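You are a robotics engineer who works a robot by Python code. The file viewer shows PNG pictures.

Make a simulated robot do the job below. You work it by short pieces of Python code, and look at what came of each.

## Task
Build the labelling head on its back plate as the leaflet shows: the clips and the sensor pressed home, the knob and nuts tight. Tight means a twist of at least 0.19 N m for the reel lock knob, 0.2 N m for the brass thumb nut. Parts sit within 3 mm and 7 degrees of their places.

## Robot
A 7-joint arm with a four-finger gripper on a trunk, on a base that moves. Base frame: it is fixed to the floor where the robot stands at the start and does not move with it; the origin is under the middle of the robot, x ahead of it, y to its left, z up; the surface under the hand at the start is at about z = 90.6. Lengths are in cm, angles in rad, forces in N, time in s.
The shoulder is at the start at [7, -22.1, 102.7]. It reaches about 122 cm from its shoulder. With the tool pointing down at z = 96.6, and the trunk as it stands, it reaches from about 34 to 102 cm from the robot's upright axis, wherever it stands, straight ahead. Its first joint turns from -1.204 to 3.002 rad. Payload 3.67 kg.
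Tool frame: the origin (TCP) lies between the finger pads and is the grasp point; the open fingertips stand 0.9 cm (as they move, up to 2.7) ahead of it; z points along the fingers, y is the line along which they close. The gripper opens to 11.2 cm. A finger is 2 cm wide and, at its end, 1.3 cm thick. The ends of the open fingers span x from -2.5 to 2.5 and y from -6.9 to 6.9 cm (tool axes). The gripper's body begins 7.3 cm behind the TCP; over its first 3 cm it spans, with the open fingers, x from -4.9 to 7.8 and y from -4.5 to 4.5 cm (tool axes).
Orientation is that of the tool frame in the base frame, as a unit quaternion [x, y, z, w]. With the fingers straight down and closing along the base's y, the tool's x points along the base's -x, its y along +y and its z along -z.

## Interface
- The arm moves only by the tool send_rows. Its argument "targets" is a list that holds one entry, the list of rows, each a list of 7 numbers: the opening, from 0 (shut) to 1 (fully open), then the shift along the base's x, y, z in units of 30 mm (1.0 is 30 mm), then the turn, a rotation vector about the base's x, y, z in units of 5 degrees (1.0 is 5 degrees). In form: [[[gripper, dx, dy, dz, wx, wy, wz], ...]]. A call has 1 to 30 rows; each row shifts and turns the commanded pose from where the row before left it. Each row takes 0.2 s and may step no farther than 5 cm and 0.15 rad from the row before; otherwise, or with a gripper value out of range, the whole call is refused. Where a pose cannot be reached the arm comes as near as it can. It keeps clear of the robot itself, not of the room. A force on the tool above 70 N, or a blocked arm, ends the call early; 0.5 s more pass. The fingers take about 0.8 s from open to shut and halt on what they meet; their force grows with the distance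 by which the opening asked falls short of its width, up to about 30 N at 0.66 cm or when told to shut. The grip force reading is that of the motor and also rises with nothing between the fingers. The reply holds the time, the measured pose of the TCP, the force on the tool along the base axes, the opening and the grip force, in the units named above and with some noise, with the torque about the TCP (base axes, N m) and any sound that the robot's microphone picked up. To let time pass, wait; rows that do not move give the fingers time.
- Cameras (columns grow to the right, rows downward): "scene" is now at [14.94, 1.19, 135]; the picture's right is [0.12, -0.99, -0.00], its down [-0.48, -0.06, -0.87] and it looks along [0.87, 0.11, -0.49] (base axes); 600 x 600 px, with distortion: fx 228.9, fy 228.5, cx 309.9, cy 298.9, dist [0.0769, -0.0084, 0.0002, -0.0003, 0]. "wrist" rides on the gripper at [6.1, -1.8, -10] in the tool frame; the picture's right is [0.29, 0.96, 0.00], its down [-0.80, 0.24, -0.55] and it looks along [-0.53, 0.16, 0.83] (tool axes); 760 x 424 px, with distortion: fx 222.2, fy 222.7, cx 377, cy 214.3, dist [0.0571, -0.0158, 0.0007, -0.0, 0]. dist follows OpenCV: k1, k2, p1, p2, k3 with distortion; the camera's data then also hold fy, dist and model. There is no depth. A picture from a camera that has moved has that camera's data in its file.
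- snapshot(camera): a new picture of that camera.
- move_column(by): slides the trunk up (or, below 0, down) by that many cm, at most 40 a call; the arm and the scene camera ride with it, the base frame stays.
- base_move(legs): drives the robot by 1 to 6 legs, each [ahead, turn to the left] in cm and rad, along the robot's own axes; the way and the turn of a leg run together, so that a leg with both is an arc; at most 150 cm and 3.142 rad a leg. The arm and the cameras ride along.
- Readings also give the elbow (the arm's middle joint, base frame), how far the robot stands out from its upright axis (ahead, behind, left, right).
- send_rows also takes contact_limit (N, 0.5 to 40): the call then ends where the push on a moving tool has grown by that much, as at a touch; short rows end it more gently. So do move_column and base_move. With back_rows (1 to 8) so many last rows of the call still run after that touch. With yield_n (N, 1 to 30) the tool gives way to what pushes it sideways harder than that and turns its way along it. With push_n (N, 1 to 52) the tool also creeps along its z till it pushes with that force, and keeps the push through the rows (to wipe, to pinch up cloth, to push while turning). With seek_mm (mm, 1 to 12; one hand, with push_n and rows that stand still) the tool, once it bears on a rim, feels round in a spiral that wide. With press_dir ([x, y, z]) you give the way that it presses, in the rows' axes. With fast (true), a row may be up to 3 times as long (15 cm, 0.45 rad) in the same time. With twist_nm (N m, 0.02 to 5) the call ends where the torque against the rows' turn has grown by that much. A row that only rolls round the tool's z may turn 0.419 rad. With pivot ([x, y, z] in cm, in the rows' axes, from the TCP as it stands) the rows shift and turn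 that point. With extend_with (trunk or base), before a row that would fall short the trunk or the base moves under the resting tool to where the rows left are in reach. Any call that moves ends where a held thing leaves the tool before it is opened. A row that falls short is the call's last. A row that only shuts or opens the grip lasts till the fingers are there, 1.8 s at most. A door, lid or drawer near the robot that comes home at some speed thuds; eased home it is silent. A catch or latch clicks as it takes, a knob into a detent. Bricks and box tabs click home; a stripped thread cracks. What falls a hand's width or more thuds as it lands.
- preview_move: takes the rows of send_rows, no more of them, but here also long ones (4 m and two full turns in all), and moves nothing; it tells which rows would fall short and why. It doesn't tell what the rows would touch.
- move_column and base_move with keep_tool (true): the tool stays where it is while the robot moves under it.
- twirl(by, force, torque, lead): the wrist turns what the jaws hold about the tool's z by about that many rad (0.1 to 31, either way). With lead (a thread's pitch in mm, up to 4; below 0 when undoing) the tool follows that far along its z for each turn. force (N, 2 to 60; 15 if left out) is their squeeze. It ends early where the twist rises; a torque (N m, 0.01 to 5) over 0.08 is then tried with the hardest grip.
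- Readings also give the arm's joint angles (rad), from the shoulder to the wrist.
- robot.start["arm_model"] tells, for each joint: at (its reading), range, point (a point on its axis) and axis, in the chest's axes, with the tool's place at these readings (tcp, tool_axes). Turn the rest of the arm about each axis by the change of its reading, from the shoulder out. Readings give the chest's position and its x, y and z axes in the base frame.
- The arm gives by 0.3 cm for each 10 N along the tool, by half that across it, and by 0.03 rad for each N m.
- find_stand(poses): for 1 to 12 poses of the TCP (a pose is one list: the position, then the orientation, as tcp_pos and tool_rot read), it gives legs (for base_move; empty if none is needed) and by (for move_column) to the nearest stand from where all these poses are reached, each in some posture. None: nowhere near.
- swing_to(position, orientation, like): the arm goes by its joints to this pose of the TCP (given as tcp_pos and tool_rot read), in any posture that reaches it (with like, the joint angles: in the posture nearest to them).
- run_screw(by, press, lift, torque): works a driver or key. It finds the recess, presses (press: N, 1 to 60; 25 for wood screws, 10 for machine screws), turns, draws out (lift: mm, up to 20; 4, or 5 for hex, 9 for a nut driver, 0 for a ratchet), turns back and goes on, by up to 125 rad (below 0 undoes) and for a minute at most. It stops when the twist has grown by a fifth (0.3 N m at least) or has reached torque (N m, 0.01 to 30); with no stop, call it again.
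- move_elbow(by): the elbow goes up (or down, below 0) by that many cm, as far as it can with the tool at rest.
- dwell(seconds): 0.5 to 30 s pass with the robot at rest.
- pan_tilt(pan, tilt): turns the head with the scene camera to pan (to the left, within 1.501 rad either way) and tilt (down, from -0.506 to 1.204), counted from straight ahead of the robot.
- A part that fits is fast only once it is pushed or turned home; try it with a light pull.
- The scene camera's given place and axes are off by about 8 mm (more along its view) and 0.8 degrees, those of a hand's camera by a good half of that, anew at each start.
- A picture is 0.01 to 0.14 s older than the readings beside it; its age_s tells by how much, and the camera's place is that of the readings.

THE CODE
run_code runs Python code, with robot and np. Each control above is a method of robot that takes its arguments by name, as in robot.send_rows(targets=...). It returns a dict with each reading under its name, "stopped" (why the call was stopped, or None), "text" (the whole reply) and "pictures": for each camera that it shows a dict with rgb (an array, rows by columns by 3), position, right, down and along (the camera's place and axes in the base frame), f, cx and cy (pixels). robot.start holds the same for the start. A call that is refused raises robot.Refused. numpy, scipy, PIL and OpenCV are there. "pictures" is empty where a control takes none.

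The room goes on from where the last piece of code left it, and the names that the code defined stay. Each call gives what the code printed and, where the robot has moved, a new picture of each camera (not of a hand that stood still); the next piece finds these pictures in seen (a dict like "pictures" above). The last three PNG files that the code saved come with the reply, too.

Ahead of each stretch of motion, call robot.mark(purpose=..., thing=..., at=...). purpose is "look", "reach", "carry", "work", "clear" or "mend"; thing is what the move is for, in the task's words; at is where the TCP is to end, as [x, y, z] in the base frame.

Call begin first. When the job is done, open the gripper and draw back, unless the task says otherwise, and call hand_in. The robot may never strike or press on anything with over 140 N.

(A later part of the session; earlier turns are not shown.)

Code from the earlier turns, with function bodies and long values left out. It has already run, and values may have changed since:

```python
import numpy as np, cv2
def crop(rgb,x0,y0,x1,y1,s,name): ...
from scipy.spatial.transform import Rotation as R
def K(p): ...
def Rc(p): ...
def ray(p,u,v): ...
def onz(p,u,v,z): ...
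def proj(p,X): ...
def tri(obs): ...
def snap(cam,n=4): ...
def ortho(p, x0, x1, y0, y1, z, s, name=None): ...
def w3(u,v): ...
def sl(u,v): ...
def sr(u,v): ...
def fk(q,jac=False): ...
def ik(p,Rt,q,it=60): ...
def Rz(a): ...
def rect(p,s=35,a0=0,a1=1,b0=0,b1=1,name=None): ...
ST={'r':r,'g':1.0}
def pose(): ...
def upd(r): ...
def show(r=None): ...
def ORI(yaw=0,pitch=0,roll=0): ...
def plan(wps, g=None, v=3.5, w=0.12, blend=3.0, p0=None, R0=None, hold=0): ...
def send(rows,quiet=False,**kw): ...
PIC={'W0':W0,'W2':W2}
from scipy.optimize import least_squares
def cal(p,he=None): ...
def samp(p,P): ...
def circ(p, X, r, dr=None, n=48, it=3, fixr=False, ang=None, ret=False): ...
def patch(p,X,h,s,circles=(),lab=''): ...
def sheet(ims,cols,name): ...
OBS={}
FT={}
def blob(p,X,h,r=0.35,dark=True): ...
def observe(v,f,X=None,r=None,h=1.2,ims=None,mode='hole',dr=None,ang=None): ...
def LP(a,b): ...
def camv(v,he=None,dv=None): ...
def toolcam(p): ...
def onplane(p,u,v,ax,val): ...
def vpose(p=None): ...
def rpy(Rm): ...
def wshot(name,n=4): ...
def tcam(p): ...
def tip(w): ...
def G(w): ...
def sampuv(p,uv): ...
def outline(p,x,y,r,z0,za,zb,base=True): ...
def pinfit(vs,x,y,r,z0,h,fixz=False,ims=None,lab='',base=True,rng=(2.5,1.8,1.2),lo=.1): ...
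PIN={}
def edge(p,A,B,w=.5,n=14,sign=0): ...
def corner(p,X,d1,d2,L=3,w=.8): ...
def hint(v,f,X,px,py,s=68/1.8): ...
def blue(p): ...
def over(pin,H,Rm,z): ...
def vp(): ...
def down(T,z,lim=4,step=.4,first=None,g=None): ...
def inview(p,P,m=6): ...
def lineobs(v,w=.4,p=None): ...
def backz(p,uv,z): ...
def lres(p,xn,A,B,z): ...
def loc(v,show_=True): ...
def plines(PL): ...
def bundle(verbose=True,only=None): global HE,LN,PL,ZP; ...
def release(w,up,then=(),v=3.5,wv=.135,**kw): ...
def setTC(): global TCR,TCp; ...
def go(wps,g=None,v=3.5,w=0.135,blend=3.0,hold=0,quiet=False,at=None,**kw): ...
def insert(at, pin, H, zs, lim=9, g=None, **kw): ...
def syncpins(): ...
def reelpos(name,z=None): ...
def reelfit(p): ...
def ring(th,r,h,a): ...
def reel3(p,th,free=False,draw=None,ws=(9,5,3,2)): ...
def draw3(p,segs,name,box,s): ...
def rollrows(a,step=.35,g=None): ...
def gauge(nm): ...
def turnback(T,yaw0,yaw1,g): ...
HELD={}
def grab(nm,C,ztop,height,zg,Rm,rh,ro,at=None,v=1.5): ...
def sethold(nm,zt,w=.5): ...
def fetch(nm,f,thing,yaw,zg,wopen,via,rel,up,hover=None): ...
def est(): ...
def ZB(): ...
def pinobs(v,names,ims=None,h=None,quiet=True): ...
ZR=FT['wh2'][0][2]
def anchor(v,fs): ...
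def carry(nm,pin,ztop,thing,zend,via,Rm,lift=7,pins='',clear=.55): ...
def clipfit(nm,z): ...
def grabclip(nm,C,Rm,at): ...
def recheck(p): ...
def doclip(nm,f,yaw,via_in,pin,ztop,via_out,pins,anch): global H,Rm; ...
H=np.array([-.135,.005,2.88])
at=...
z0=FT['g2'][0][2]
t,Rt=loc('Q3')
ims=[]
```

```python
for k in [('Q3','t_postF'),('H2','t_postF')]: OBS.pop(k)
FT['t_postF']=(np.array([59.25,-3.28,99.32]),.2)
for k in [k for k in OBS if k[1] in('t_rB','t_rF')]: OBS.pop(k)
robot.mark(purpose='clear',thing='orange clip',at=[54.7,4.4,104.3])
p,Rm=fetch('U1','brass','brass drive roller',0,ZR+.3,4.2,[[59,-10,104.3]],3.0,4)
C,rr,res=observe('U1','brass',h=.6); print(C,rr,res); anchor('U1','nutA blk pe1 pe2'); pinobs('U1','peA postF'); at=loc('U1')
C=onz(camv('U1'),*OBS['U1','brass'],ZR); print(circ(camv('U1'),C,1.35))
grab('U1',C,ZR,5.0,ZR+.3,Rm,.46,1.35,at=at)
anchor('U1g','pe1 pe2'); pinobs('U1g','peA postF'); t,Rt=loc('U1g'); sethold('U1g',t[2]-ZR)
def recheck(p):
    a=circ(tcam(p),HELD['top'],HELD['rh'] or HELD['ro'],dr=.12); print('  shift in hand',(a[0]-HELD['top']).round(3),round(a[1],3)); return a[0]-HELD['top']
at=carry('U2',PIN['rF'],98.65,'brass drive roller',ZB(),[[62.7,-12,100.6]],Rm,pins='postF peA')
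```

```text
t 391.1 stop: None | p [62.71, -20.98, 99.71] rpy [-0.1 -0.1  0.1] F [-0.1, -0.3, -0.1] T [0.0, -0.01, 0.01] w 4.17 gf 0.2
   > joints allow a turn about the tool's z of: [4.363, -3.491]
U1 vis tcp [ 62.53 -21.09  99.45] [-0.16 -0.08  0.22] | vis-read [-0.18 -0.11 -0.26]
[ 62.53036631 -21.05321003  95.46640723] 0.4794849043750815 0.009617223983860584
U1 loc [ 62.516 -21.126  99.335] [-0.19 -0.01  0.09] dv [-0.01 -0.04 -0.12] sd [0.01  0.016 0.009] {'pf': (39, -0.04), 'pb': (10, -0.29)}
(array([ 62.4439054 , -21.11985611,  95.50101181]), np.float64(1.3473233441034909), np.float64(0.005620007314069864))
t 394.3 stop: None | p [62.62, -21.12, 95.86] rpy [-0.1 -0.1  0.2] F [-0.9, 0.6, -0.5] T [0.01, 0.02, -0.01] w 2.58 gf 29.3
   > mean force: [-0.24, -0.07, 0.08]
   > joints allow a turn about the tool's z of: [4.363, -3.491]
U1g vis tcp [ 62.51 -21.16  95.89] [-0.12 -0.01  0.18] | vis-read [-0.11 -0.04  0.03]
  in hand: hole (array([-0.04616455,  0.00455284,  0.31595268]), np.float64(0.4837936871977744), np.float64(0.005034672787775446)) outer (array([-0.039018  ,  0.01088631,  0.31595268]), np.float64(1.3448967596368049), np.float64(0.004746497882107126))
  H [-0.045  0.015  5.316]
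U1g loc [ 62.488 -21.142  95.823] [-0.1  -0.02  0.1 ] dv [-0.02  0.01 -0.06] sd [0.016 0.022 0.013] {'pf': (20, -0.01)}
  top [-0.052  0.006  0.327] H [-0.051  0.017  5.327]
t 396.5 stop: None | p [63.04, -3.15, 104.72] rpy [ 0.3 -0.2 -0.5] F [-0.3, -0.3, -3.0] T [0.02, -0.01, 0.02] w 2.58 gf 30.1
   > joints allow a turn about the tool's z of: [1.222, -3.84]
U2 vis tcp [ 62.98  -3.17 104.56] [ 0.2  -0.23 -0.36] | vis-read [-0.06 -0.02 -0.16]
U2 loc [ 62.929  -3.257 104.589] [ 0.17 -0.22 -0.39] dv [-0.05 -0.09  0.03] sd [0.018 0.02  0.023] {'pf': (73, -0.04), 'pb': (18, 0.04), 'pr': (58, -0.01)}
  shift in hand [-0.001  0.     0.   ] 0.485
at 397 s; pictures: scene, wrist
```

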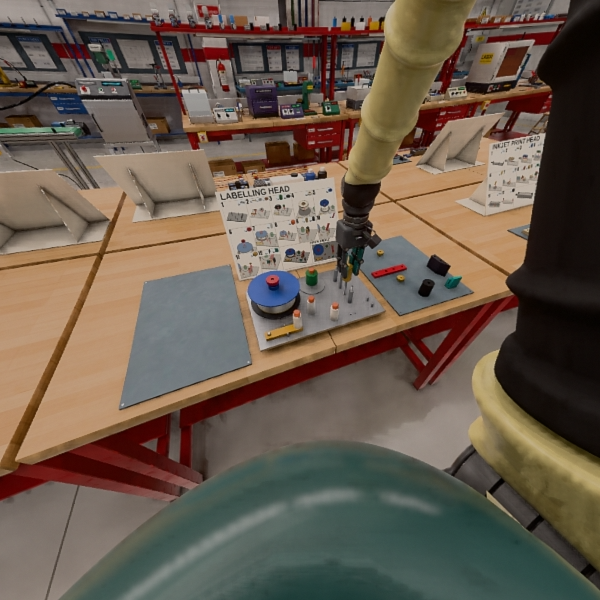

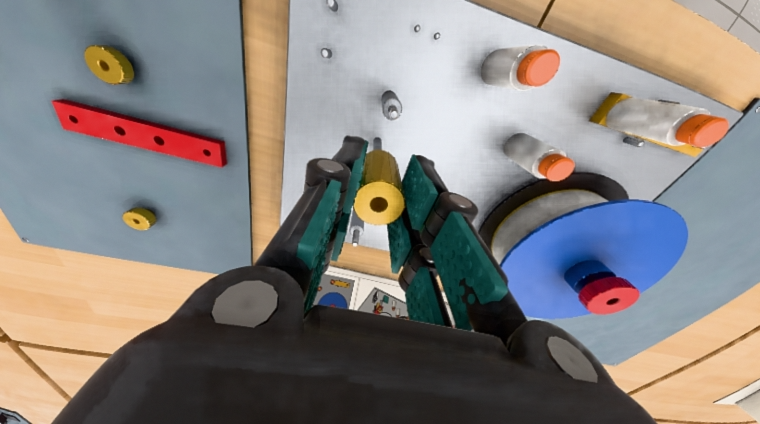

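```python
r=insert(at,PIN['rF'],HELD['H'],[(98.15,.2),(ZB()+.6,.5),(ZB()-.08,.2)],lim=8)
t,Rt=est(); assert (t+Rt@HELD['H'])[2]<ZB()+.3
robot.mark(purpose='clear',thing='brass drive roller',at=[63,-3.3,104])
p,Rm=fetch('V1','blk','black pinch roller',0,ZR+.3,5.0,[[58,-18,104]],4.0,6)
C,rr,res=observe('V1','blk',h=.6); print(C,rr,res); anchor('V1','pe1 pe2'); pinobs('V1','peA peB postF'); at=loc('V1')
C=onz(camv('V1'),*OBS['V1','blk'],ZR); print(circ(camv('V1'),C,1.75))
```

```text
corr [-0.004 -0.081] under 99.26
t 401.4 stop: None | p [63.02, -3.16, 97.83] rpy [ 0.2 -0.2 -0.5] F [0.8, 1.1, -2.7] T [-0.01, -0.02, 0.0] w 2.58 gf 30.3
   > joints allow a turn about the tool's z of: [1.571, -3.84]
underside now [62.93 -3.16 92.38]
t 404.9 stop: None | p [55.24, -29.54, 99.7] rpy [-0.3  0.2  0.3] F [-0.7, -0.5, 0.7] T [0.0, 0.02, 0.02] w 5.0 gf 0.2
   > joints allow a turn about the tool's z of: [4.712, -3.142]
V1 vis tcp [ 55.07 -29.64  99.51] [-0.18  0.13  0.27] | vis-read [-0.17 -0.1  -0.19]
[ 55.07758757 -29.57169994  95.50101181] 0.47994706884370875 0.0073151354253980505
V1 loc [ 55.204 -29.589  99.45 ] [-0.13  0.16  0.28] dv [ 0.14  0.05 -0.06] sd [0.014 0.016 0.015] {'pf': (48, 0.06)}
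(array([ 55.15850202, -29.54528075,  95.50101181]), np.float64(1.7873028846408379), np.float64(0.010055272607041199))
at 405 s; pictures: scene, wrist
```

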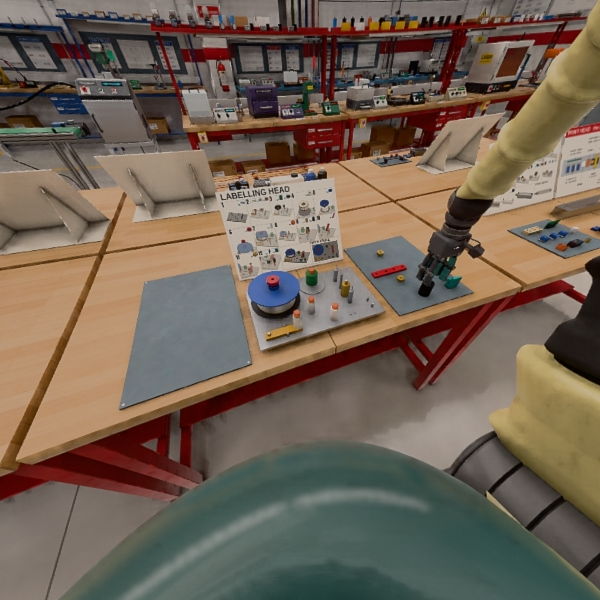

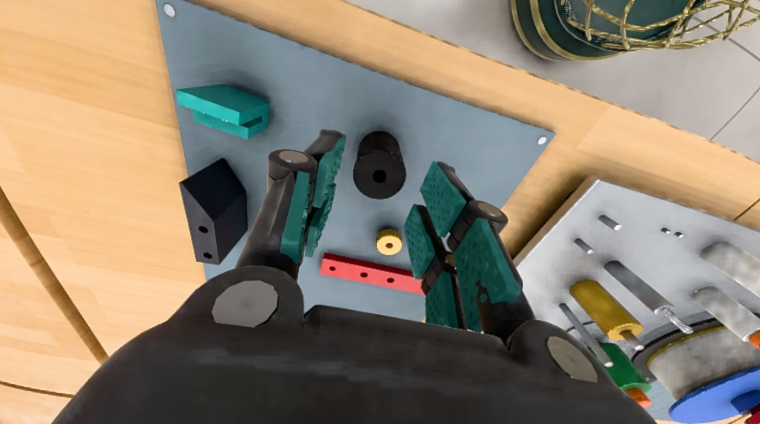

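```python
grab('V1',C,ZR,5.0,ZR+.3,Rm,.48,1.79,at=at)
anchor('V1g','pe1 pe2'); pinobs('V1g','peA peB postF'); t,Rt=loc('V1g'); sethold('V1g',t[2]-ZR,w=.3)
at=carry('V2',PIN['rB'],98.65,'black pinch roller',ZB(),[[64,-12,100.8]],Rm,pins='peA')
observe('V2','t_postF',h=.4,mode='bright',dr=.1); at=loc('V2'); q=camv('V2'); print('brass',circ(q,[63,-3.3,97.33],1.35,dr=.15,ang=(100,260)))
```

```text
t 407.7 stop: None | p [55.45, -29.49, 96.04] rpy [0.3 0.1 0.3] F [-0.3, 0.3, 1.6] T [0.04, 0.01, 0.01] w 3.36 gf 30.0
   > mean force: [-0.18, 0.43, 1.0]
   > joints allow a turn about the tool's z of: [4.712, -3.142]
V1g vis tcp [ 55.25 -29.55  95.84] [0.22 0.02 0.33] | vis-read [-0.2  -0.06 -0.2 ]
  in hand: hole (array([-0.0133147 ,  0.00501442,  0.33483242]), np.float64(0.4917560720777046), np.float64(0.00448547286735318)) outer (array([-0.06157404,  0.03831959,  0.33483242]), np.float64(1.8019499291821983), np.float64(0.011738916158579027))
  H [-0.015 -0.014  5.335]
V1g loc [ 55.225 -29.543  95.823] [0.29 0.04 0.27] dv [-0.02  0.01 -0.02] sd [0.016 0.022 0.012] {'pf': (25, -0.04)}
  top [-0.021  0.007  0.348] H [-0.022 -0.012  5.348]
t 410.5 stop: None | p [66.29, -3.22, 104.6] rpy [-0.   0.1 -0.3] F [0.5, 0.4, -0.3] T [0.0, -0.01, 0.02] w 3.36 gf 29.9
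   > joints allow a turn about the tool's z of: [1.222, -3.665]
V2 vis tcp [ 66.22  -3.26 104.45] [-0.07  0.21 -0.33] | vis-read [-0.07 -0.04 -0.15]
  not used: ['peA(out)']
V2 loc [ 66.252  -3.29  104.449] [-0.1   0.21 -0.31] dv [ 0.03 -0.03 -0.  ] sd [0.025 0.023 0.024] {'pf': (30, 0.0), 'pb': (11, 0.0), 'pr': (49, 0.02)}
  shift in hand [-0.001 -0.002  0.   ] 0.492
V2 loc [ 66.228  -3.287 104.454] [-0.11  0.17 -0.34] dv [ 0.   -0.03  0.  ] sd [0.014 0.015 0.019] {'pf': (30, -0.03), 'pb': (11, 0.05), 'pr': (49, 0.01)}
brass (array([62.93093655, -3.24819503, 97.33      ]), np.float64(1.3620930115930712), np.float64(0.01305083172025201))
at 411 s; pictures: scene, wrist
```

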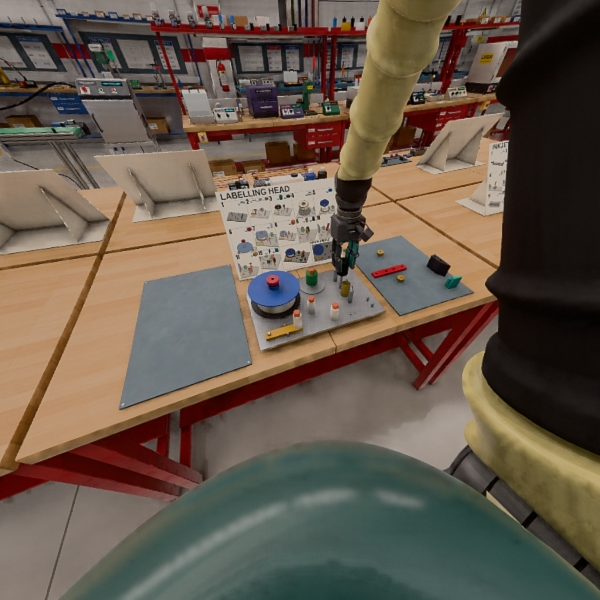

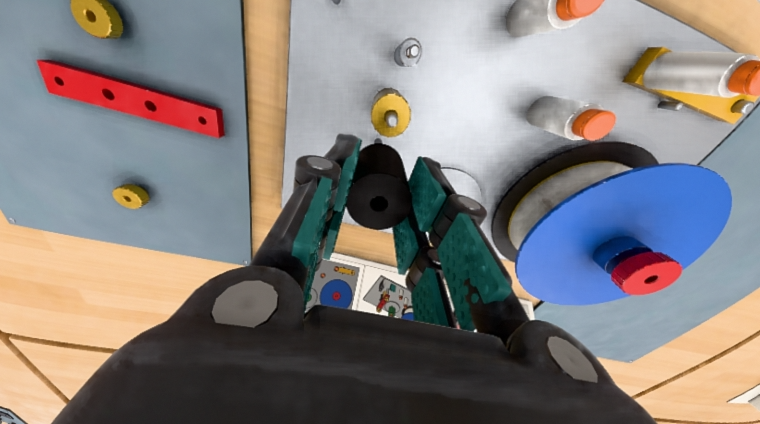

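```python
r=insert(at,PIN['rB'][:2]+[.015,0],HELD['H'],[(98.15,.2),(97.5,.3),(97.0,.2),(ZB()+.6,.5),(ZB()-.08,.2)],lim=8)
p=wshot('V3')
```

```text
corr [0.038 0.014] under 99.11
t 415.8 stop: None | p [66.33, -3.21, 97.81] rpy [-0.1  0.1 -0.3] F [1.7, -0.1, 1.4] T [0.0, -0.08, -0.03] w 3.36 gf 29.2
   > joints allow a turn about the tool's z of: [1.571, -3.84]
underside now [66.16 -3.2  92.35]
V3 vis tcp [66.14 -3.14 97.7 ] [-0.14  0.17 -0.31] | vis-read [-0.19  0.07 -0.11]
at 416 s; pictures: scene, wrist
```

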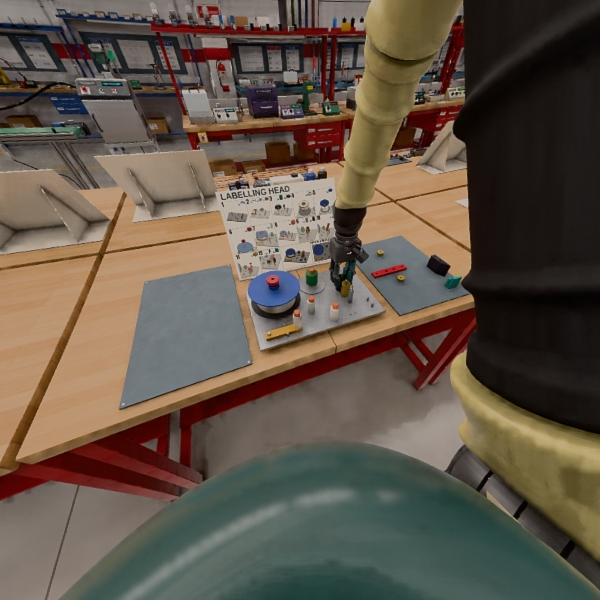

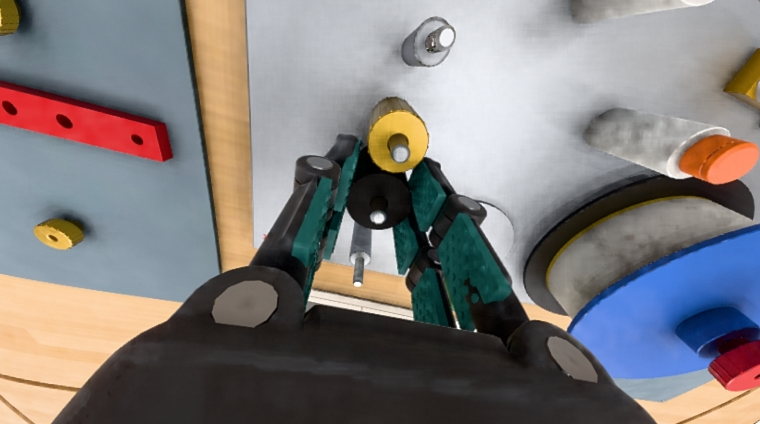

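```python
observe('V3','t_postF',h=.4,mode='bright',dr=.1); observe('V3','t_postB',h=.4,mode='bright',dr=.1); loc('V3')
bundle(only='b_postB b_rB b_rF b_postF t_postB t_postF br1 br2 br3 br4 nutA nutB pe1 pe2 b_peA b_peB sA sB wh2'.split()); syncpins()
ZR=FT['wh2'][0][2]; ZM=ZR-5
B_=np.array([FT['br%d'%i][0] for i in(1,2,3,4)]); FT['bridge']=((B_[0]+B_[3])/2,0); yaw=np.degrees(np.arctan2(*(B_[0]-B_[3])[[1,0]])); print(yaw,ZM,ZB())
robot.mark(purpose='clear',thing='black pinch roller',at=[66.3,-3.3,104])
p,Rm=fetch('X1','bridge','red bridge',yaw,ZM+2.85,3.9,[[69,-20,103.5]],4.6,6,hover=ZM+6.3)
anchor('X1','br1 br2 br3 br4 nutB'); at=loc('X1'); print([onz(camv('X1'),*OBS['X1','br%d'%i],B_[:,2].mean()).round(3) for i in(1,2,3,4)])
```

```text
V3 loc [66.238 -3.254 97.662] [-0.13  0.12 -0.26] dv [ 0.1  -0.11 -0.03] sd [0.006 0.007 0.013] {'pb': (24, 0.04), 'pr': (46, 0.02)}
HE deg [ 0.07 -0.23  0.39] +- [0.02 0.02 0.02] cm [0.015 0.137 0.103] +- [0.016 0.056 0.079] PL [6.4264e+01 7.9470e+00 1.2381e+01 1.9900e+01 1.0000e-03 9.2235e+01]
TC [ 5.856 -1.815 -9.961] by mount [ 6.005 -1.824 -9.857]
dv rms [0.032 0.036 0.063] [0.06  0.057 0.059]
J1 [('pe1', 12.6), ('pe2', 2.9)]
J3 [('sA', 6.0)]
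M1 [('nutB', 7.2)]
O1 [('nutB', 4.4)]
O1g [('nutB', 6.7)]
U1 [('nutA', 9.5), ('blk', 12.8)]
U1g [('pe1', 11.1)]
br1 [ 69.28 -19.62  91.49] [0.02 0.02 0.1 ] 6
br2 [ 69.28 -23.83  91.51] [0.02 0.02 0.1 ] 7
br3 [ 69.28 -27.08  91.51] [0.02 0.02 0.1 ] 7
br4 [ 69.28 -30.81  91.51] [0.02 0.02 0.1 ] 7
nutA [ 63.5  -25.92  92.27] [0.03 0.03 0.11] 5
nutB [ 79.91 -27.88  92.29] [0.03 0.03 0.11] 8
wh2 [ 62.21 -31.5   95.5 ] [0.03 0.02 0.1 ] 4
pe1 [ 66.12 -41.09  95.52] [0.02 0.03 0.1 ] 11
pe2 [ 63.33 -41.14  95.52] [0.02 0.03 0.1 ] 11
sA [54.21 -1.11 92.63] [0.02 0.03 0.11] 3
sB [54.26 -2.66 92.75] [0.02 0.02 0.1 ] 3
b_postB [70.47 -3.29 92.3 ] [0.02 0.02 0.1 ] 19
b_rB [66.27 -3.29 92.29] [0.02 0.02 0.1 ] 18
b_rF [63.   -3.29 92.31] [0.02 0.03 0.1 ] 7
b_peA [57.55 -8.88 92.32] [0.02 0.02 0.1 ] 14
b_peB [54.75 -8.88 92.33] [0.02 0.02 0.1 ] 8
b_postF [59.26 -3.27 92.31] [0.02 0.02 0.1 ] 17
t_postB [70.47 -3.28 99.3 ] [0.02 0.02 0.1 ] 6
t_postF [59.26 -3.27 99.32] [0.02 0.02 0.1 ] 5
90.03667423281625 90.49901747023377 92.31970024313613
t 420.6 stop: None | p [69.34, -25.4, 96.89] rpy [ 0.   0.  89.8] F [-0.6, -0.3, -1.0] T [-0.03, -0.04, 0.0] w 3.95 gf 0.2
   > joints allow a turn about the tool's z of: [5.934, -1.745]
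X1 vis tcp [ 69.35 -25.54  96.76] [-0.24  0.11 89.8 ] | vis-read [ 0.01 -0.14 -0.13]
X1 loc [ 69.364 -25.497  96.731] [-2.200e-01  8.000e-02  8.978e+01] dv [ 0.01  0.04 -0.03] sd [0.012 0.012 0.023] {}
[array([ 69.291, -19.668,  91.505]), array([ 69.281, -23.843,  91.505]), array([ 69.277, -27.09 ,  91.505]), array([ 69.267, -30.811,  91.505])]
at 421 s; pictures: scene, wrist
```

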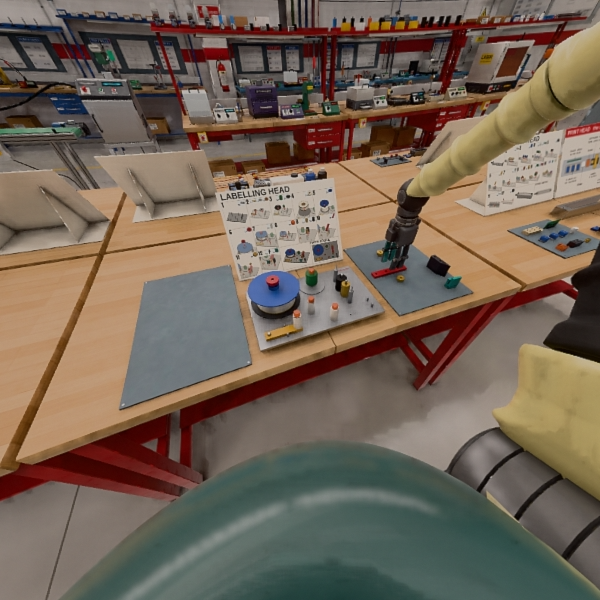

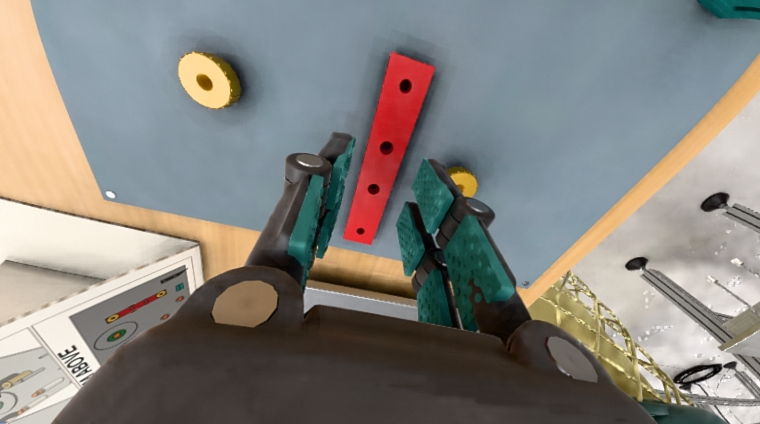

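```python
for k in [('J1','pe1'),('J1','pe2'),('J3','sA'),('M1','nutB'),('O1','nutB'),('O1g','nutB'),('U1','nutA'),('U1','blk'),('U1g','pe1')]: OBS.pop(k,None)
r=go([([69.28,-25.22,ZM+2.94],Rm)],v=1.5,contact_limit=4,at=at,quiet=True); assert not r['stopped']
send([[0,0,0,0,0,0,0]]); p=wshot('X2'); anchor('X2','nutB'); t,Rt=loc('X2'); axp=Rt.T@[0,0,-1]
BX=np.array([-5.6,-1.39,1.86,5.595]); BR_=[.33,.42,.42,.33]
def bridgefit(nm,z,use=(0,1,2,3)):
    t=tcam(PIC[nm]); uv=[]
    for i in use:
        c=circ(t,blob(t,[BX[i],0,z],.45,BR_[i]),BR_[i],dr=.12); uv.append(proj(t,c[0])[0])
    def pts(x): return np.array([[x[0]+BX[i],x[1]+BX[i]*x[3],x[2]+BX[i]*x[4]] for i in range(4)])
    s=least_squares(lambda x:np.r_[(proj(t,pts(x)[list(use)])-uv).ravel()/.2,(x[4]+axp[0])/.004,(x[2]-z)/.07],[0,0,z,0,0]); print('  bridge',s.x.round(4),'res',np.abs(s.fun).max().round(1)); return pts(s.x)
Pb=bridgefit('X2',t[2]-91.505); print(Pb.round(3))
robot.mark(purpose='carry',thing='red bridge',at=[64.87,-3.28,100.4])
def bridgepose(Pb,zunder,th=1.0):
    A,B=Pb[0]+[0,0,th],Pb[3]+[0,0,th]; d=(A-B)/np.linalg.norm(A-B); Wd=np.r_[PIN['postB'][:2]-PIN['postF'][:2],0]; Wd/=np.linalg.norm(Wd)
    R0=ORI(0); v=np.cross(R0@d,Wd); Rm=R.from_rotvec(v).as_matrix()@R0
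    return np.r_[(PIN['postB'][:2]+PIN['postF'][:2])/2,zunder]-Rm@((A+B)/2),Rm
T,Rm=bridgepose(Pb,99.8); print(T,rpy(Rm)); t,Rt=est()
go([(t+[0,0,6.5],Rt),([67,-15,104.6],ORI(45)),(T+[0,0,1.6],Rm),(T,Rm)],blend=2,hold=1)
p=wshot('X3'); pinobs('X3','peA'); at=loc('X3'); Pb2=bridgefit('X3',Pb[:,2].mean()); crop(p['rgb'],330,40,470,290,4,'a.png')
```

```text
t 422.9 stop: None | p [69.18, -25.09, 93.59] rpy [-0.2  0.  90.3] F [0.4, 0.0, 0.7] T [-0.05, 0.0, 0.03] w 2.6 gf 29.5
   > mean force: [0.21, -0.24, 0.52]
   > joints allow a turn about the tool's z of: [5.934, -1.745]
X2 vis tcp [ 69.31 -25.19  93.55] [-1.900e-01 -3.000e-02  9.018e+01] | vis-read [ 0.13 -0.1  -0.04]
X2 loc [ 69.256 -25.187  93.5  ] [-1.800e-01 -3.000e-02  9.018e+01] dv [-0.06 -0.   -0.05] sd [0.044 0.022 0.054] {}
  bridge [ 0.0477 -0.0269  1.9814  0.0045 -0.0023] res 0.4
[[-5.552e+00 -5.200e-02  1.994e+00]
 [-1.342e+00 -3.300e-02  1.985e+00]
 [ 1.908e+00 -1.800e-02  1.977e+00]
 [ 5.643e+00 -2.000e-03  1.969e+00]]
[ 64.90040118  -3.25375059 102.78147404] [-0.00037302 -0.12915998  0.18718742]
t 427.3 stop: None | p [64.94, -3.19, 102.79] rpy [ 0.5 -0.3  0.2] F [-0.2, -0.1, -1.0] T [-0.03, 0.0, 0.03] w 2.6 gf 29.6
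   > joints allow a turn about the tool's z of: [1.396, -3.84]
X3 vis tcp [ 64.79  -3.13 102.71] [ 0.46 -0.29  0.27] | vis-read [-0.15  0.06 -0.08]
X3 loc [ 64.859  -3.196 102.704] [ 0.41 -0.31  0.18] dv [ 0.07 -0.06 -0.  ] sd [0.019 0.023 0.049] {'pf': (40, -0.03), 'pr': (52, 0.08)}
  bridge [ 5.4700e-02 -4.1100e-02  1.9585e+00 -5.9000e-03 -1.8000e-03] res 2.8
at 427 s; pictures: scene, wrist, a.png
```

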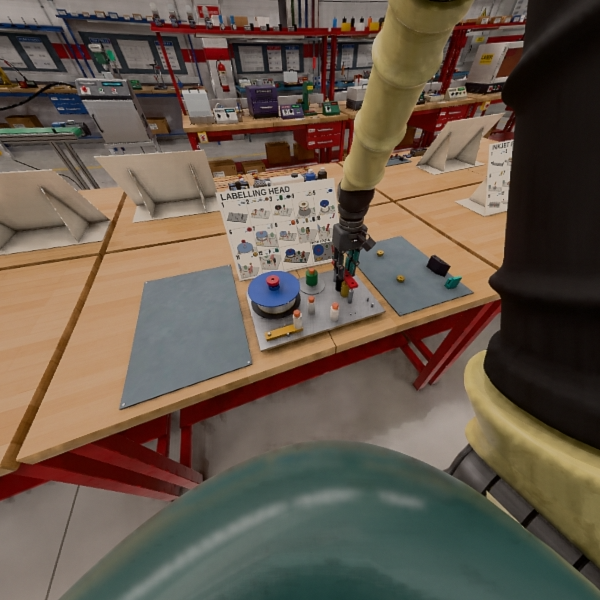

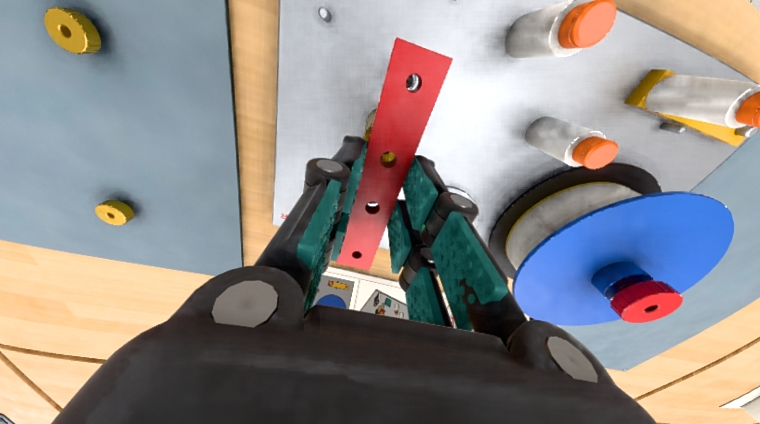

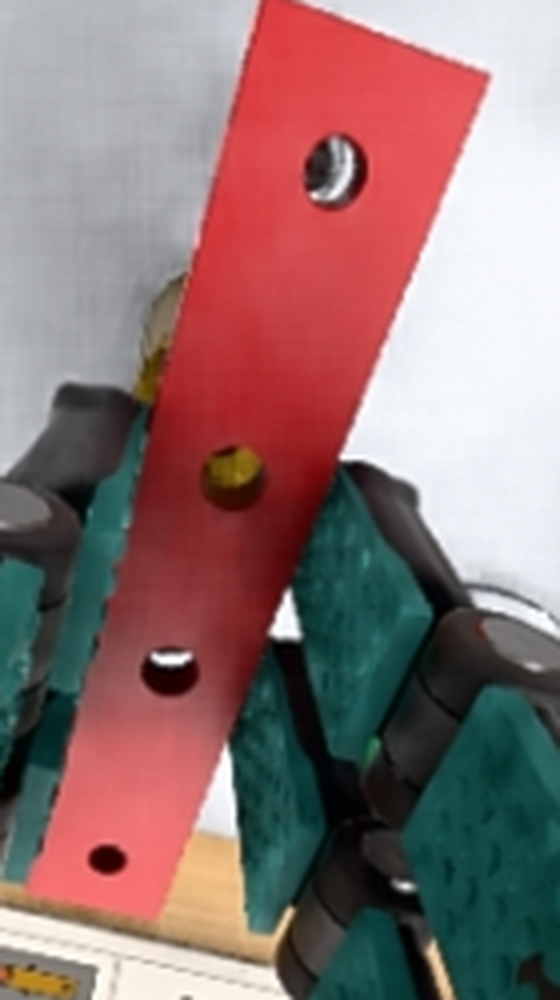

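```python
for v in('X2','X3'):
    t_=tcam(PIC[v]); print(v,[np.array(edge(t_,[3,y,1.98],[6.5,y,1.98],.2))[:,1].round(3) for y in(1.3,-1.3)],np.array(edge(t_,[6.9,-1,1.98],[6.9,1,1.98],.25))[:,0].round(3),circ(t_,Pb[0],.33,dr=.1)[0].round(3))
t,Rt=at; U_=np.array([t+Rt@(P_+[0,0,1]) for P_ in Pb]); print(U_.round(3)); print([PIN[n][:2].round(3) for n in('postB','rB','rF','postF')])
H=(Pb[0]+Pb[3])/2+[0,0,1]; mid=(PIN['postB'][:2]+PIN['postF'][:2])/2
r=insert(at,mid,H,[(99.4,.2),(98.3,.13),(97.3,.15)],lim=10)
p=wshot('X4'); crop(p['rgb'],330,40,470,290,4,'a.png')
```

```text
X2 [array([1.291, 1.292]), array([-1.319, -1.304])] [6.929 6.938] [-5.545 -0.054  1.994]
X3 [array([1.277, 1.292]), array([-1.328, -1.316])] [6.937 6.932] [-5.557 -0.036  1.994]
[[70.428 -3.209 99.74 ]
 [66.218 -3.203 99.727]
 [62.968 -3.199 99.717]
 [59.233 -3.194 99.705]]
[array([70.468, -3.288]), array([66.269, -3.292]), array([62.999, -3.285]), array([59.256, -3.274])]
corr [ 0.032 -0.079] under 99.72
t 431.3 stop: None | p [64.99, -3.19, 100.53] rpy [ 0.2 -0.1  0.1] F [0.5, -2.9, 2.5] T [-0.1, 0.14, 0.02] w 2.6 gf 29.2
   > joints allow a turn about the tool's z of: [1.396, -3.84]
underside now [64.85 -3.22 97.45]
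X4 vis tcp [ 64.93  -3.21 100.43] [ 0.17 -0.24  0.13] | vis-read [-0.06 -0.02 -0.1 ]
at 431 s; pictures: scene, wrist, a.png
```

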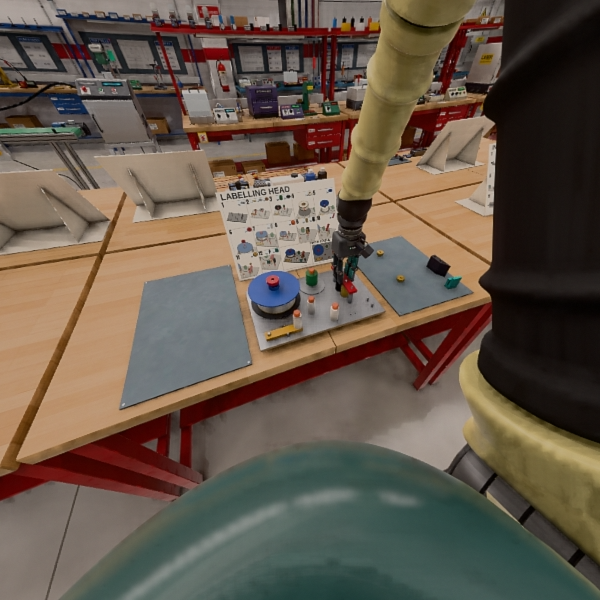

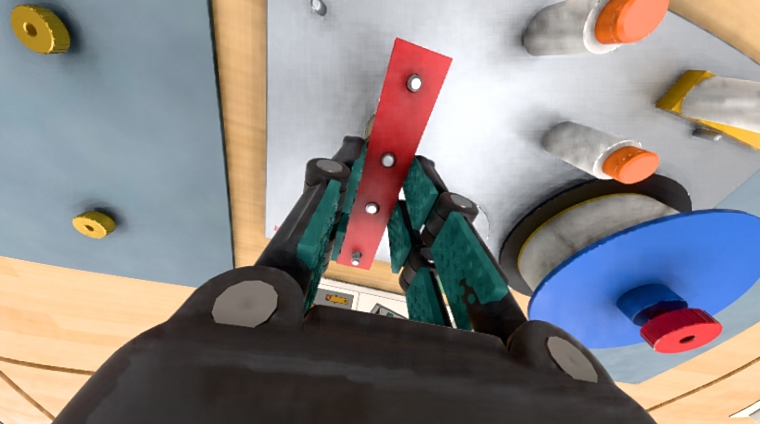

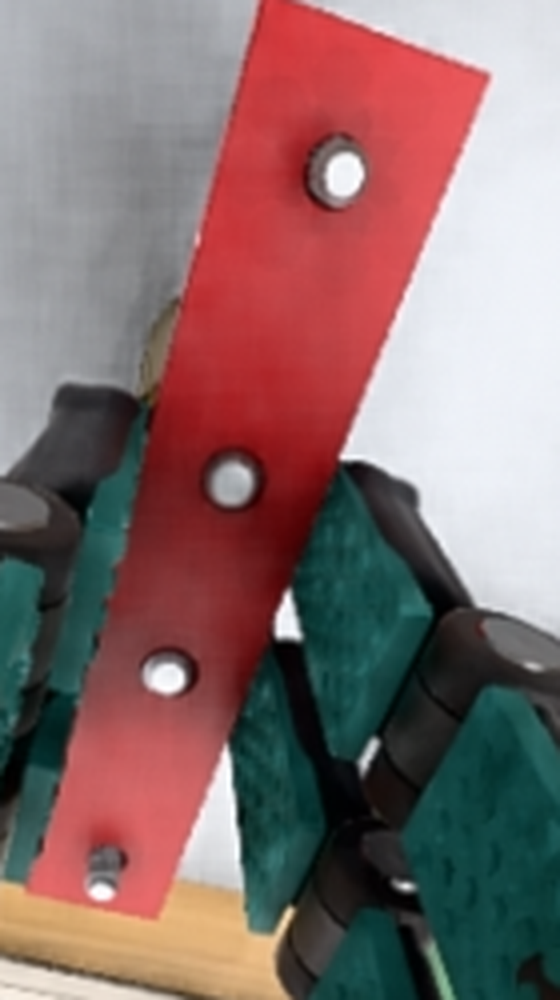

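```python
for v,f in(('M3','postB'),('J3','postF'),('O3','postB')):
    print(v,[ (z,(circ(camv(v),[*PIN[f][:2],z],.69,dr=.1,fixr=True)[0][:2]-PIN[f][:2]).round(2)) for z in(97.3,97.45,97.6)])
robot.mark(purpose='clear',thing='red bridge',at=[64.9,-3.3,104.5])
send([[G(4.0),0,0,0,0,0,0]],quiet=True); t,Rt=est(); X=FT['nutB'][0]; Rm=ORI(100)
robot.mark(purpose='reach',thing='brass thumb nut',at=[float(X[0]),float(X[1]),93.85])
go([(t+[0,0,4],Rt,G(4.0)),([74,-18,104],ORI(50)),([X[0],X[1],99.5],Rm),([X[0],X[1],96.8],Rm)],g=G(4.0),blend=2)
p=wshot('Z1'); C,rr,res=observe('Z1','nutB',h=.6); print(C,rr,res,circ(p,C,1.35)); crop(p['rgb'],320,110,440,230,6,'a.png')
```

```text
M3 [(97.3, array([ 0.03, -0.05])), (97.45, array([-0.02,  0.02])), (97.6, array([-0.07,  0.09]))]
J3 [(97.3, array([ 0.1 , -0.04])), (97.45, array([-0.02, -0.  ])), (97.6, array([-0.13,  0.03]))]
O3 [(97.3, array([ 0.07, -0.06])), (97.45, array([-0.09,  0.03])), (97.6, array([-0.24,  0.12]))]
t 435.9 stop: None | p [79.94, -27.87, 96.8] rpy [  0.    0.  100.1] F [-0.6, -0.4, -0.1] T [0.0, -0.01, 0.02] w 3.93 gf 0.0
   > joints allow a turn about the tool's z of: [5.934, -1.396]
Z1 vis tcp [ 79.93 -28.02  96.65] [-1.5000e-01  8.0000e-02  1.0008e+02] | vis-read [-0.01 -0.15 -0.15]
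[ 79.87589978 -27.87707128  92.29314496] 0.3908356749153524 0.006196324642415291 (array([ 79.88144472, -27.91730767,  92.29314496]), np.float64(1.274230875741541), np.float64(0.013747309710762212))
at 436 s; pictures: scene, wrist, a.png
```

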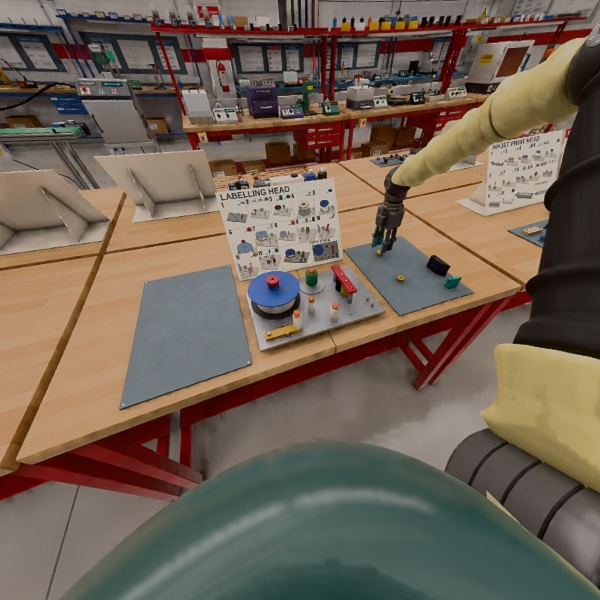

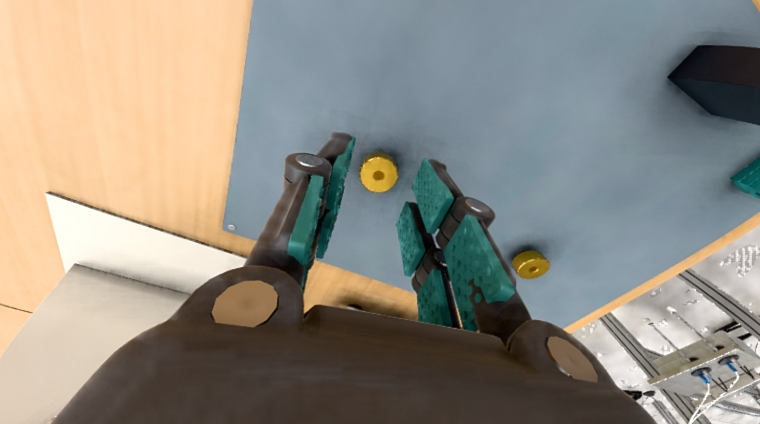

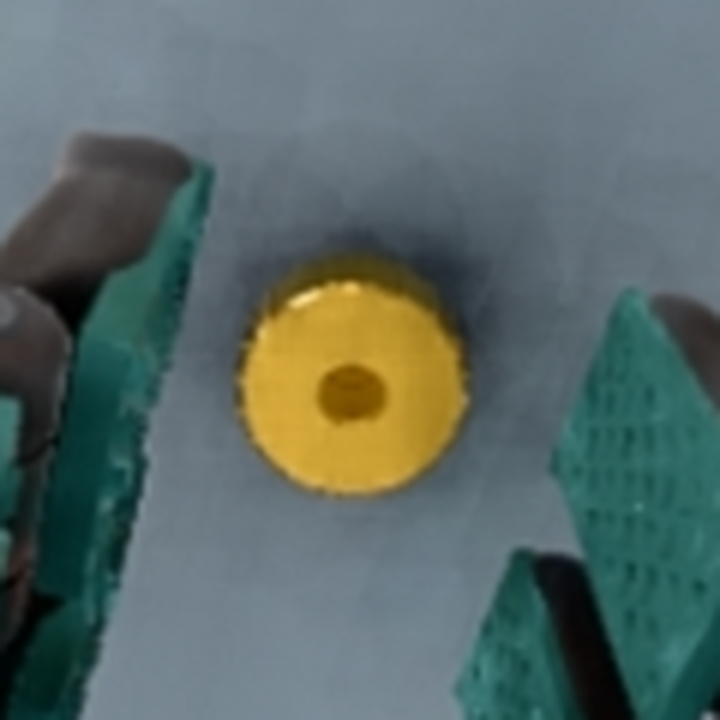

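```python
ZN=FT['nutB'][0][2]
grab('Z1',C,ZN,1.79,93.8,Rm,.39,1.28); sethold('Z1g',HELD['zt'])
at=carry('Z2',FT['t_postB'][0],99.31,'brass thumb nut',98.42,[[73,-12,101.5]],Rm,lift=7,pins='peA peB')
ims=[]; observe('Z2','t_postF',h=.4,mode='bright',dr=.1,ims=ims); at=loc('Z2'); sheet(ims,2,'a.png')
```

```text
t 438.8 stop: None | p [80.04, -27.62, 94.09] rpy [  0.3  -0.2 100.1] F [-0.5, 0.1, -0.5] T [-0.04, 0.0, -0.01] w 2.35 gf 29.9
   > mean force: [-0.01, 0.09, 0.17]
   > joints allow a turn about the tool's z of: [5.934, -1.396]
Z1g vis tcp [ 80.07 -27.76  94.  ] [  0.18  -0.16 100.11] | vis-read [ 0.03 -0.14 -0.09]
  in hand: hole (array([-0.07146615, -0.03307754,  1.61675845]), np.float64(0.3796500054940288), np.float64(0.011144576850763616)) outer (array([ 0.10083709, -0.01900745,  1.61675845]), np.float64(1.1664247161250134), np.float64(0.01610306609827794))
  H [-0.066 -0.039  3.407]
  top [-0.063 -0.036  1.601] H [-0.058 -0.041  3.391]
t 441.6 stop: None | p [70.14, -3.3, 103.33] rpy [2.000e-01 1.000e-01 1.001e+02] F [-0.2, -0.6, -0.5] T [-0.01, 0.0, -0.04] w 2.35 gf 29.8
   > joints allow a turn about the tool's z of: [3.142, -1.92]
Z2 vis tcp [ 70.35  -3.33 103.24] [ 5.0000e-02 -3.0000e-02  1.0006e+02] | vis-read [ 0.21 -0.03 -0.09]
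  not used: ['peB']
Z2 loc [ 70.264  -3.407 103.3  ] [ 9.0000e-02 -3.0000e-02  1.0005e+02] dv [-0.09 -0.07  0.06] sd [0.019 0.017 0.024] {'pf': (16, 0.13), 'pb': (67, -0.03), 'pr': (61, 0.05)}
  shift in hand [-0.006  0.044  0.   ] 0.399
Z2 loc [ 70.265  -3.408 103.296] [ 1.0000e-01 -3.0000e-02  1.0004e+02] dv [-0.08 -0.08  0.05] sd [0.017 0.015 0.02 ] {'pf': (16, 0.15), 'pb': (67, -0.03), 'pr': (61, 0.05)}
at 442 s; pictures: scene, wrist, a.png
```

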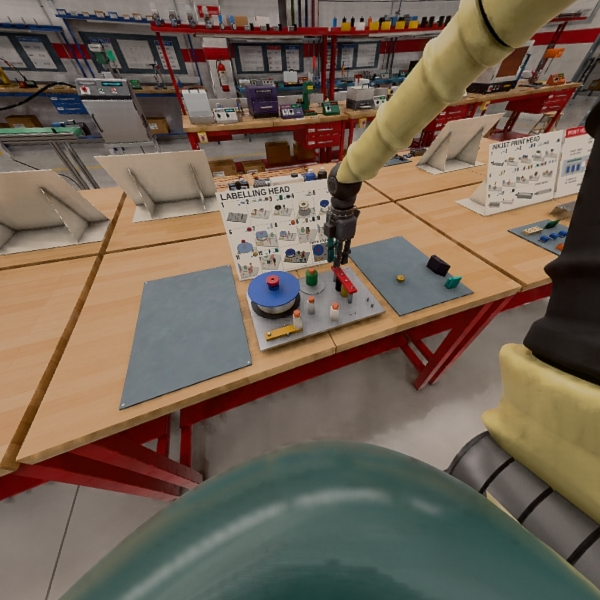

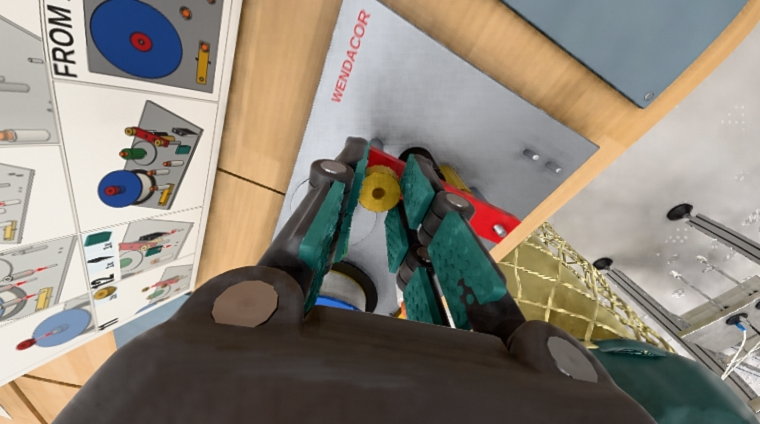

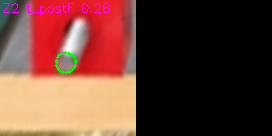

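```python
OBS.pop(('Z2','t_postF')); at=loc('Z2',False); H=np.array([-.06,-.018,3.39])
r=insert(at,FT['t_postB'][0],H,[(99.5,.25),(98.4,.12)],lim=5)
p=wshot('Z3'); pinobs('Z3','peA peB'); t,Rt=loc('Z3'); print(t+Rt@H); crop(p['rgb'],330,130,430,230,7,'a.png')
```

```text
corr [0.208 0.068] under 99.91
t 444.2 stop: stopped in row 11: the force on the tool changed by as much as was asked; the commanded pose now lies on the row's line, as far along as the tool got | p [70.42, -3.14, 102.28] rpy [3.000e-01 1.000e-01 1.001e+02] F [-2.1, -1.0, -0.5] T [-0.03, 0.09, -0.02] w 2.35 gf 29.6
   > joints allow a turn about the tool's z of: [3.142, -1.92]
   > stopped in row 11: the force on the tool changed by as much as was asked; the commanded pose now lies on the row's line, as far along as the tool got
underside now [70.48 -3.23 98.75]
Z3 vis tcp [ 70.52  -3.3  102.11] [2.0000e-01 3.0000e-02 1.0005e+02] | vis-read [ 0.1  -0.16 -0.17]
Z3 loc [ 70.418  -3.272 102.106] [  0.23   0.   100.05] dv [-0.1   0.02 -0.01] sd [0.017 0.015 0.023] {'pf': (9, 0.16), 'pb': (64, -0.06), 'pr': (59, 0.01)}
[70.4116098  -3.21268979 98.71576833]
at 444 s; pictures: scene, wrist, a.png
```

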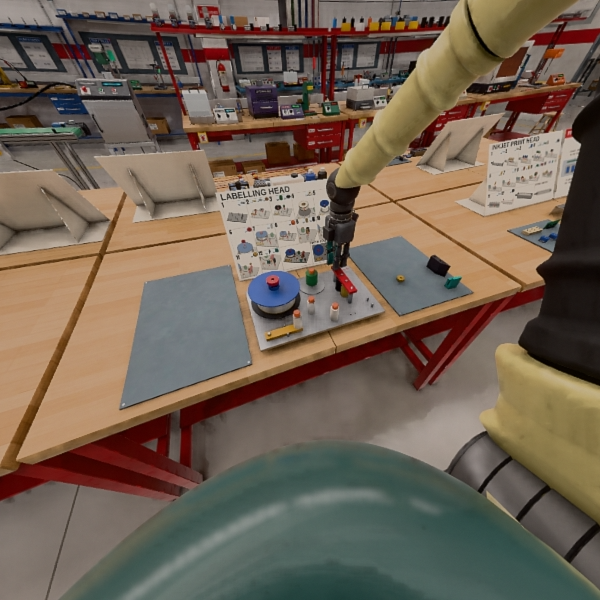

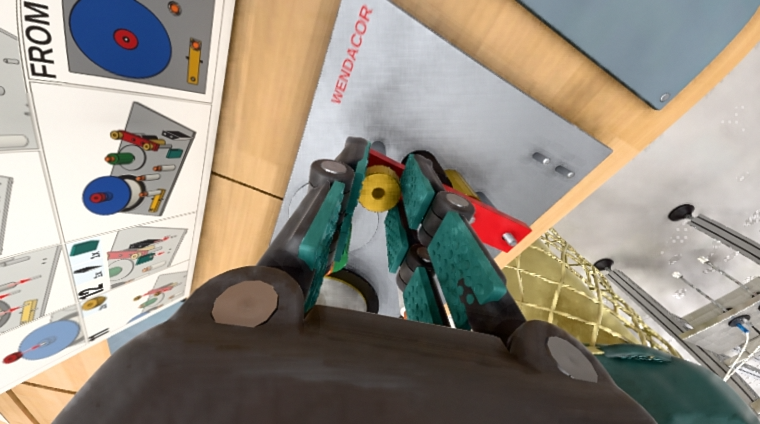

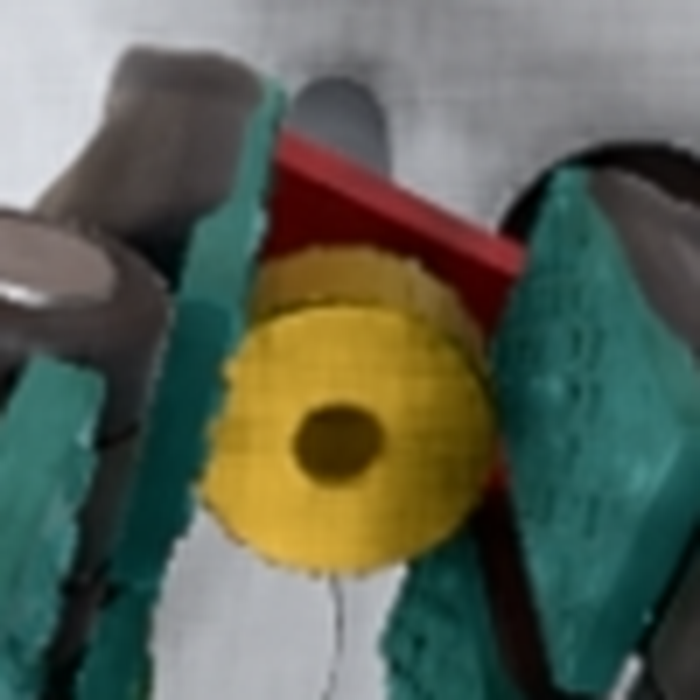

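```python
robot.mark(purpose='work',thing='brass thumb nut',at=[70.45,-3.28,101.8])
r=send(rollrows(3.0),push_n=4,twist_nm=.15)
p=wshot('Z4'); t,Rt=loc('Z4')
r=upd(robot.twirl(by=25,force=15,torque=.3,lead=1.0)); show(); ST['g']=G(r['width'])
p=wshot('Z5'); t,Rt=loc('Z5'); crop(p['rgb'],330,130,430,230,7,'a.png')
```

```text
t 446.9 stop: None | p [70.45, -3.36, 102.17] rpy [  0.3  -0.1 -71.9] F [-2.9, -2.9, 2.6] T [-0.05, 0.08, 0.02] w 2.35 gf 30.0
   > joints allow a turn about the tool's z of: [0.175, -4.887]
Z4 vis tcp [ 70.57  -3.24 102.06] [ 1.400e-01 -2.000e-02 -7.189e+01] | vis-read [ 0.12  0.12 -0.11]
Z4 loc [ 70.486  -3.315 102.01 ] [ 1.00e-01 -4.00e-02 -7.18e+01] dv [-0.08 -0.08 -0.05] sd [0.02  0.027 0.018] {'pf': (17, -0.01), 'pb': (40, -0.03), 'pr': (51, 0.03)}
t 513.1 stop: None | p [70.54, -3.17, 102.07] rpy [  0.2   0.1 -63.6] F [0.2, -0.2, -0.1] T [-0.01, 0.03, -0.01] w 3.63 gf 0.1
   > mean force: [0.08, -0.42, -0.59]
   > fingers rolled: 18.675
   > strokes: 7
Z5 vis tcp [ 70.43  -3.14 101.92] [ 1.900e-01  2.000e-02 -6.364e+01] | vis-read [-0.11  0.03 -0.15]
Z5 loc [ 70.425  -3.17  101.877] [  0.17  -0.   -63.56] dv [-0.01 -0.03 -0.05] sd [0.02  0.025 0.018] {'pf': (9, -0.06), 'pb': (52, -0.02), 'pr': (49, 0.01)}
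at 513 s; pictures: scene, wrist, a.png
```

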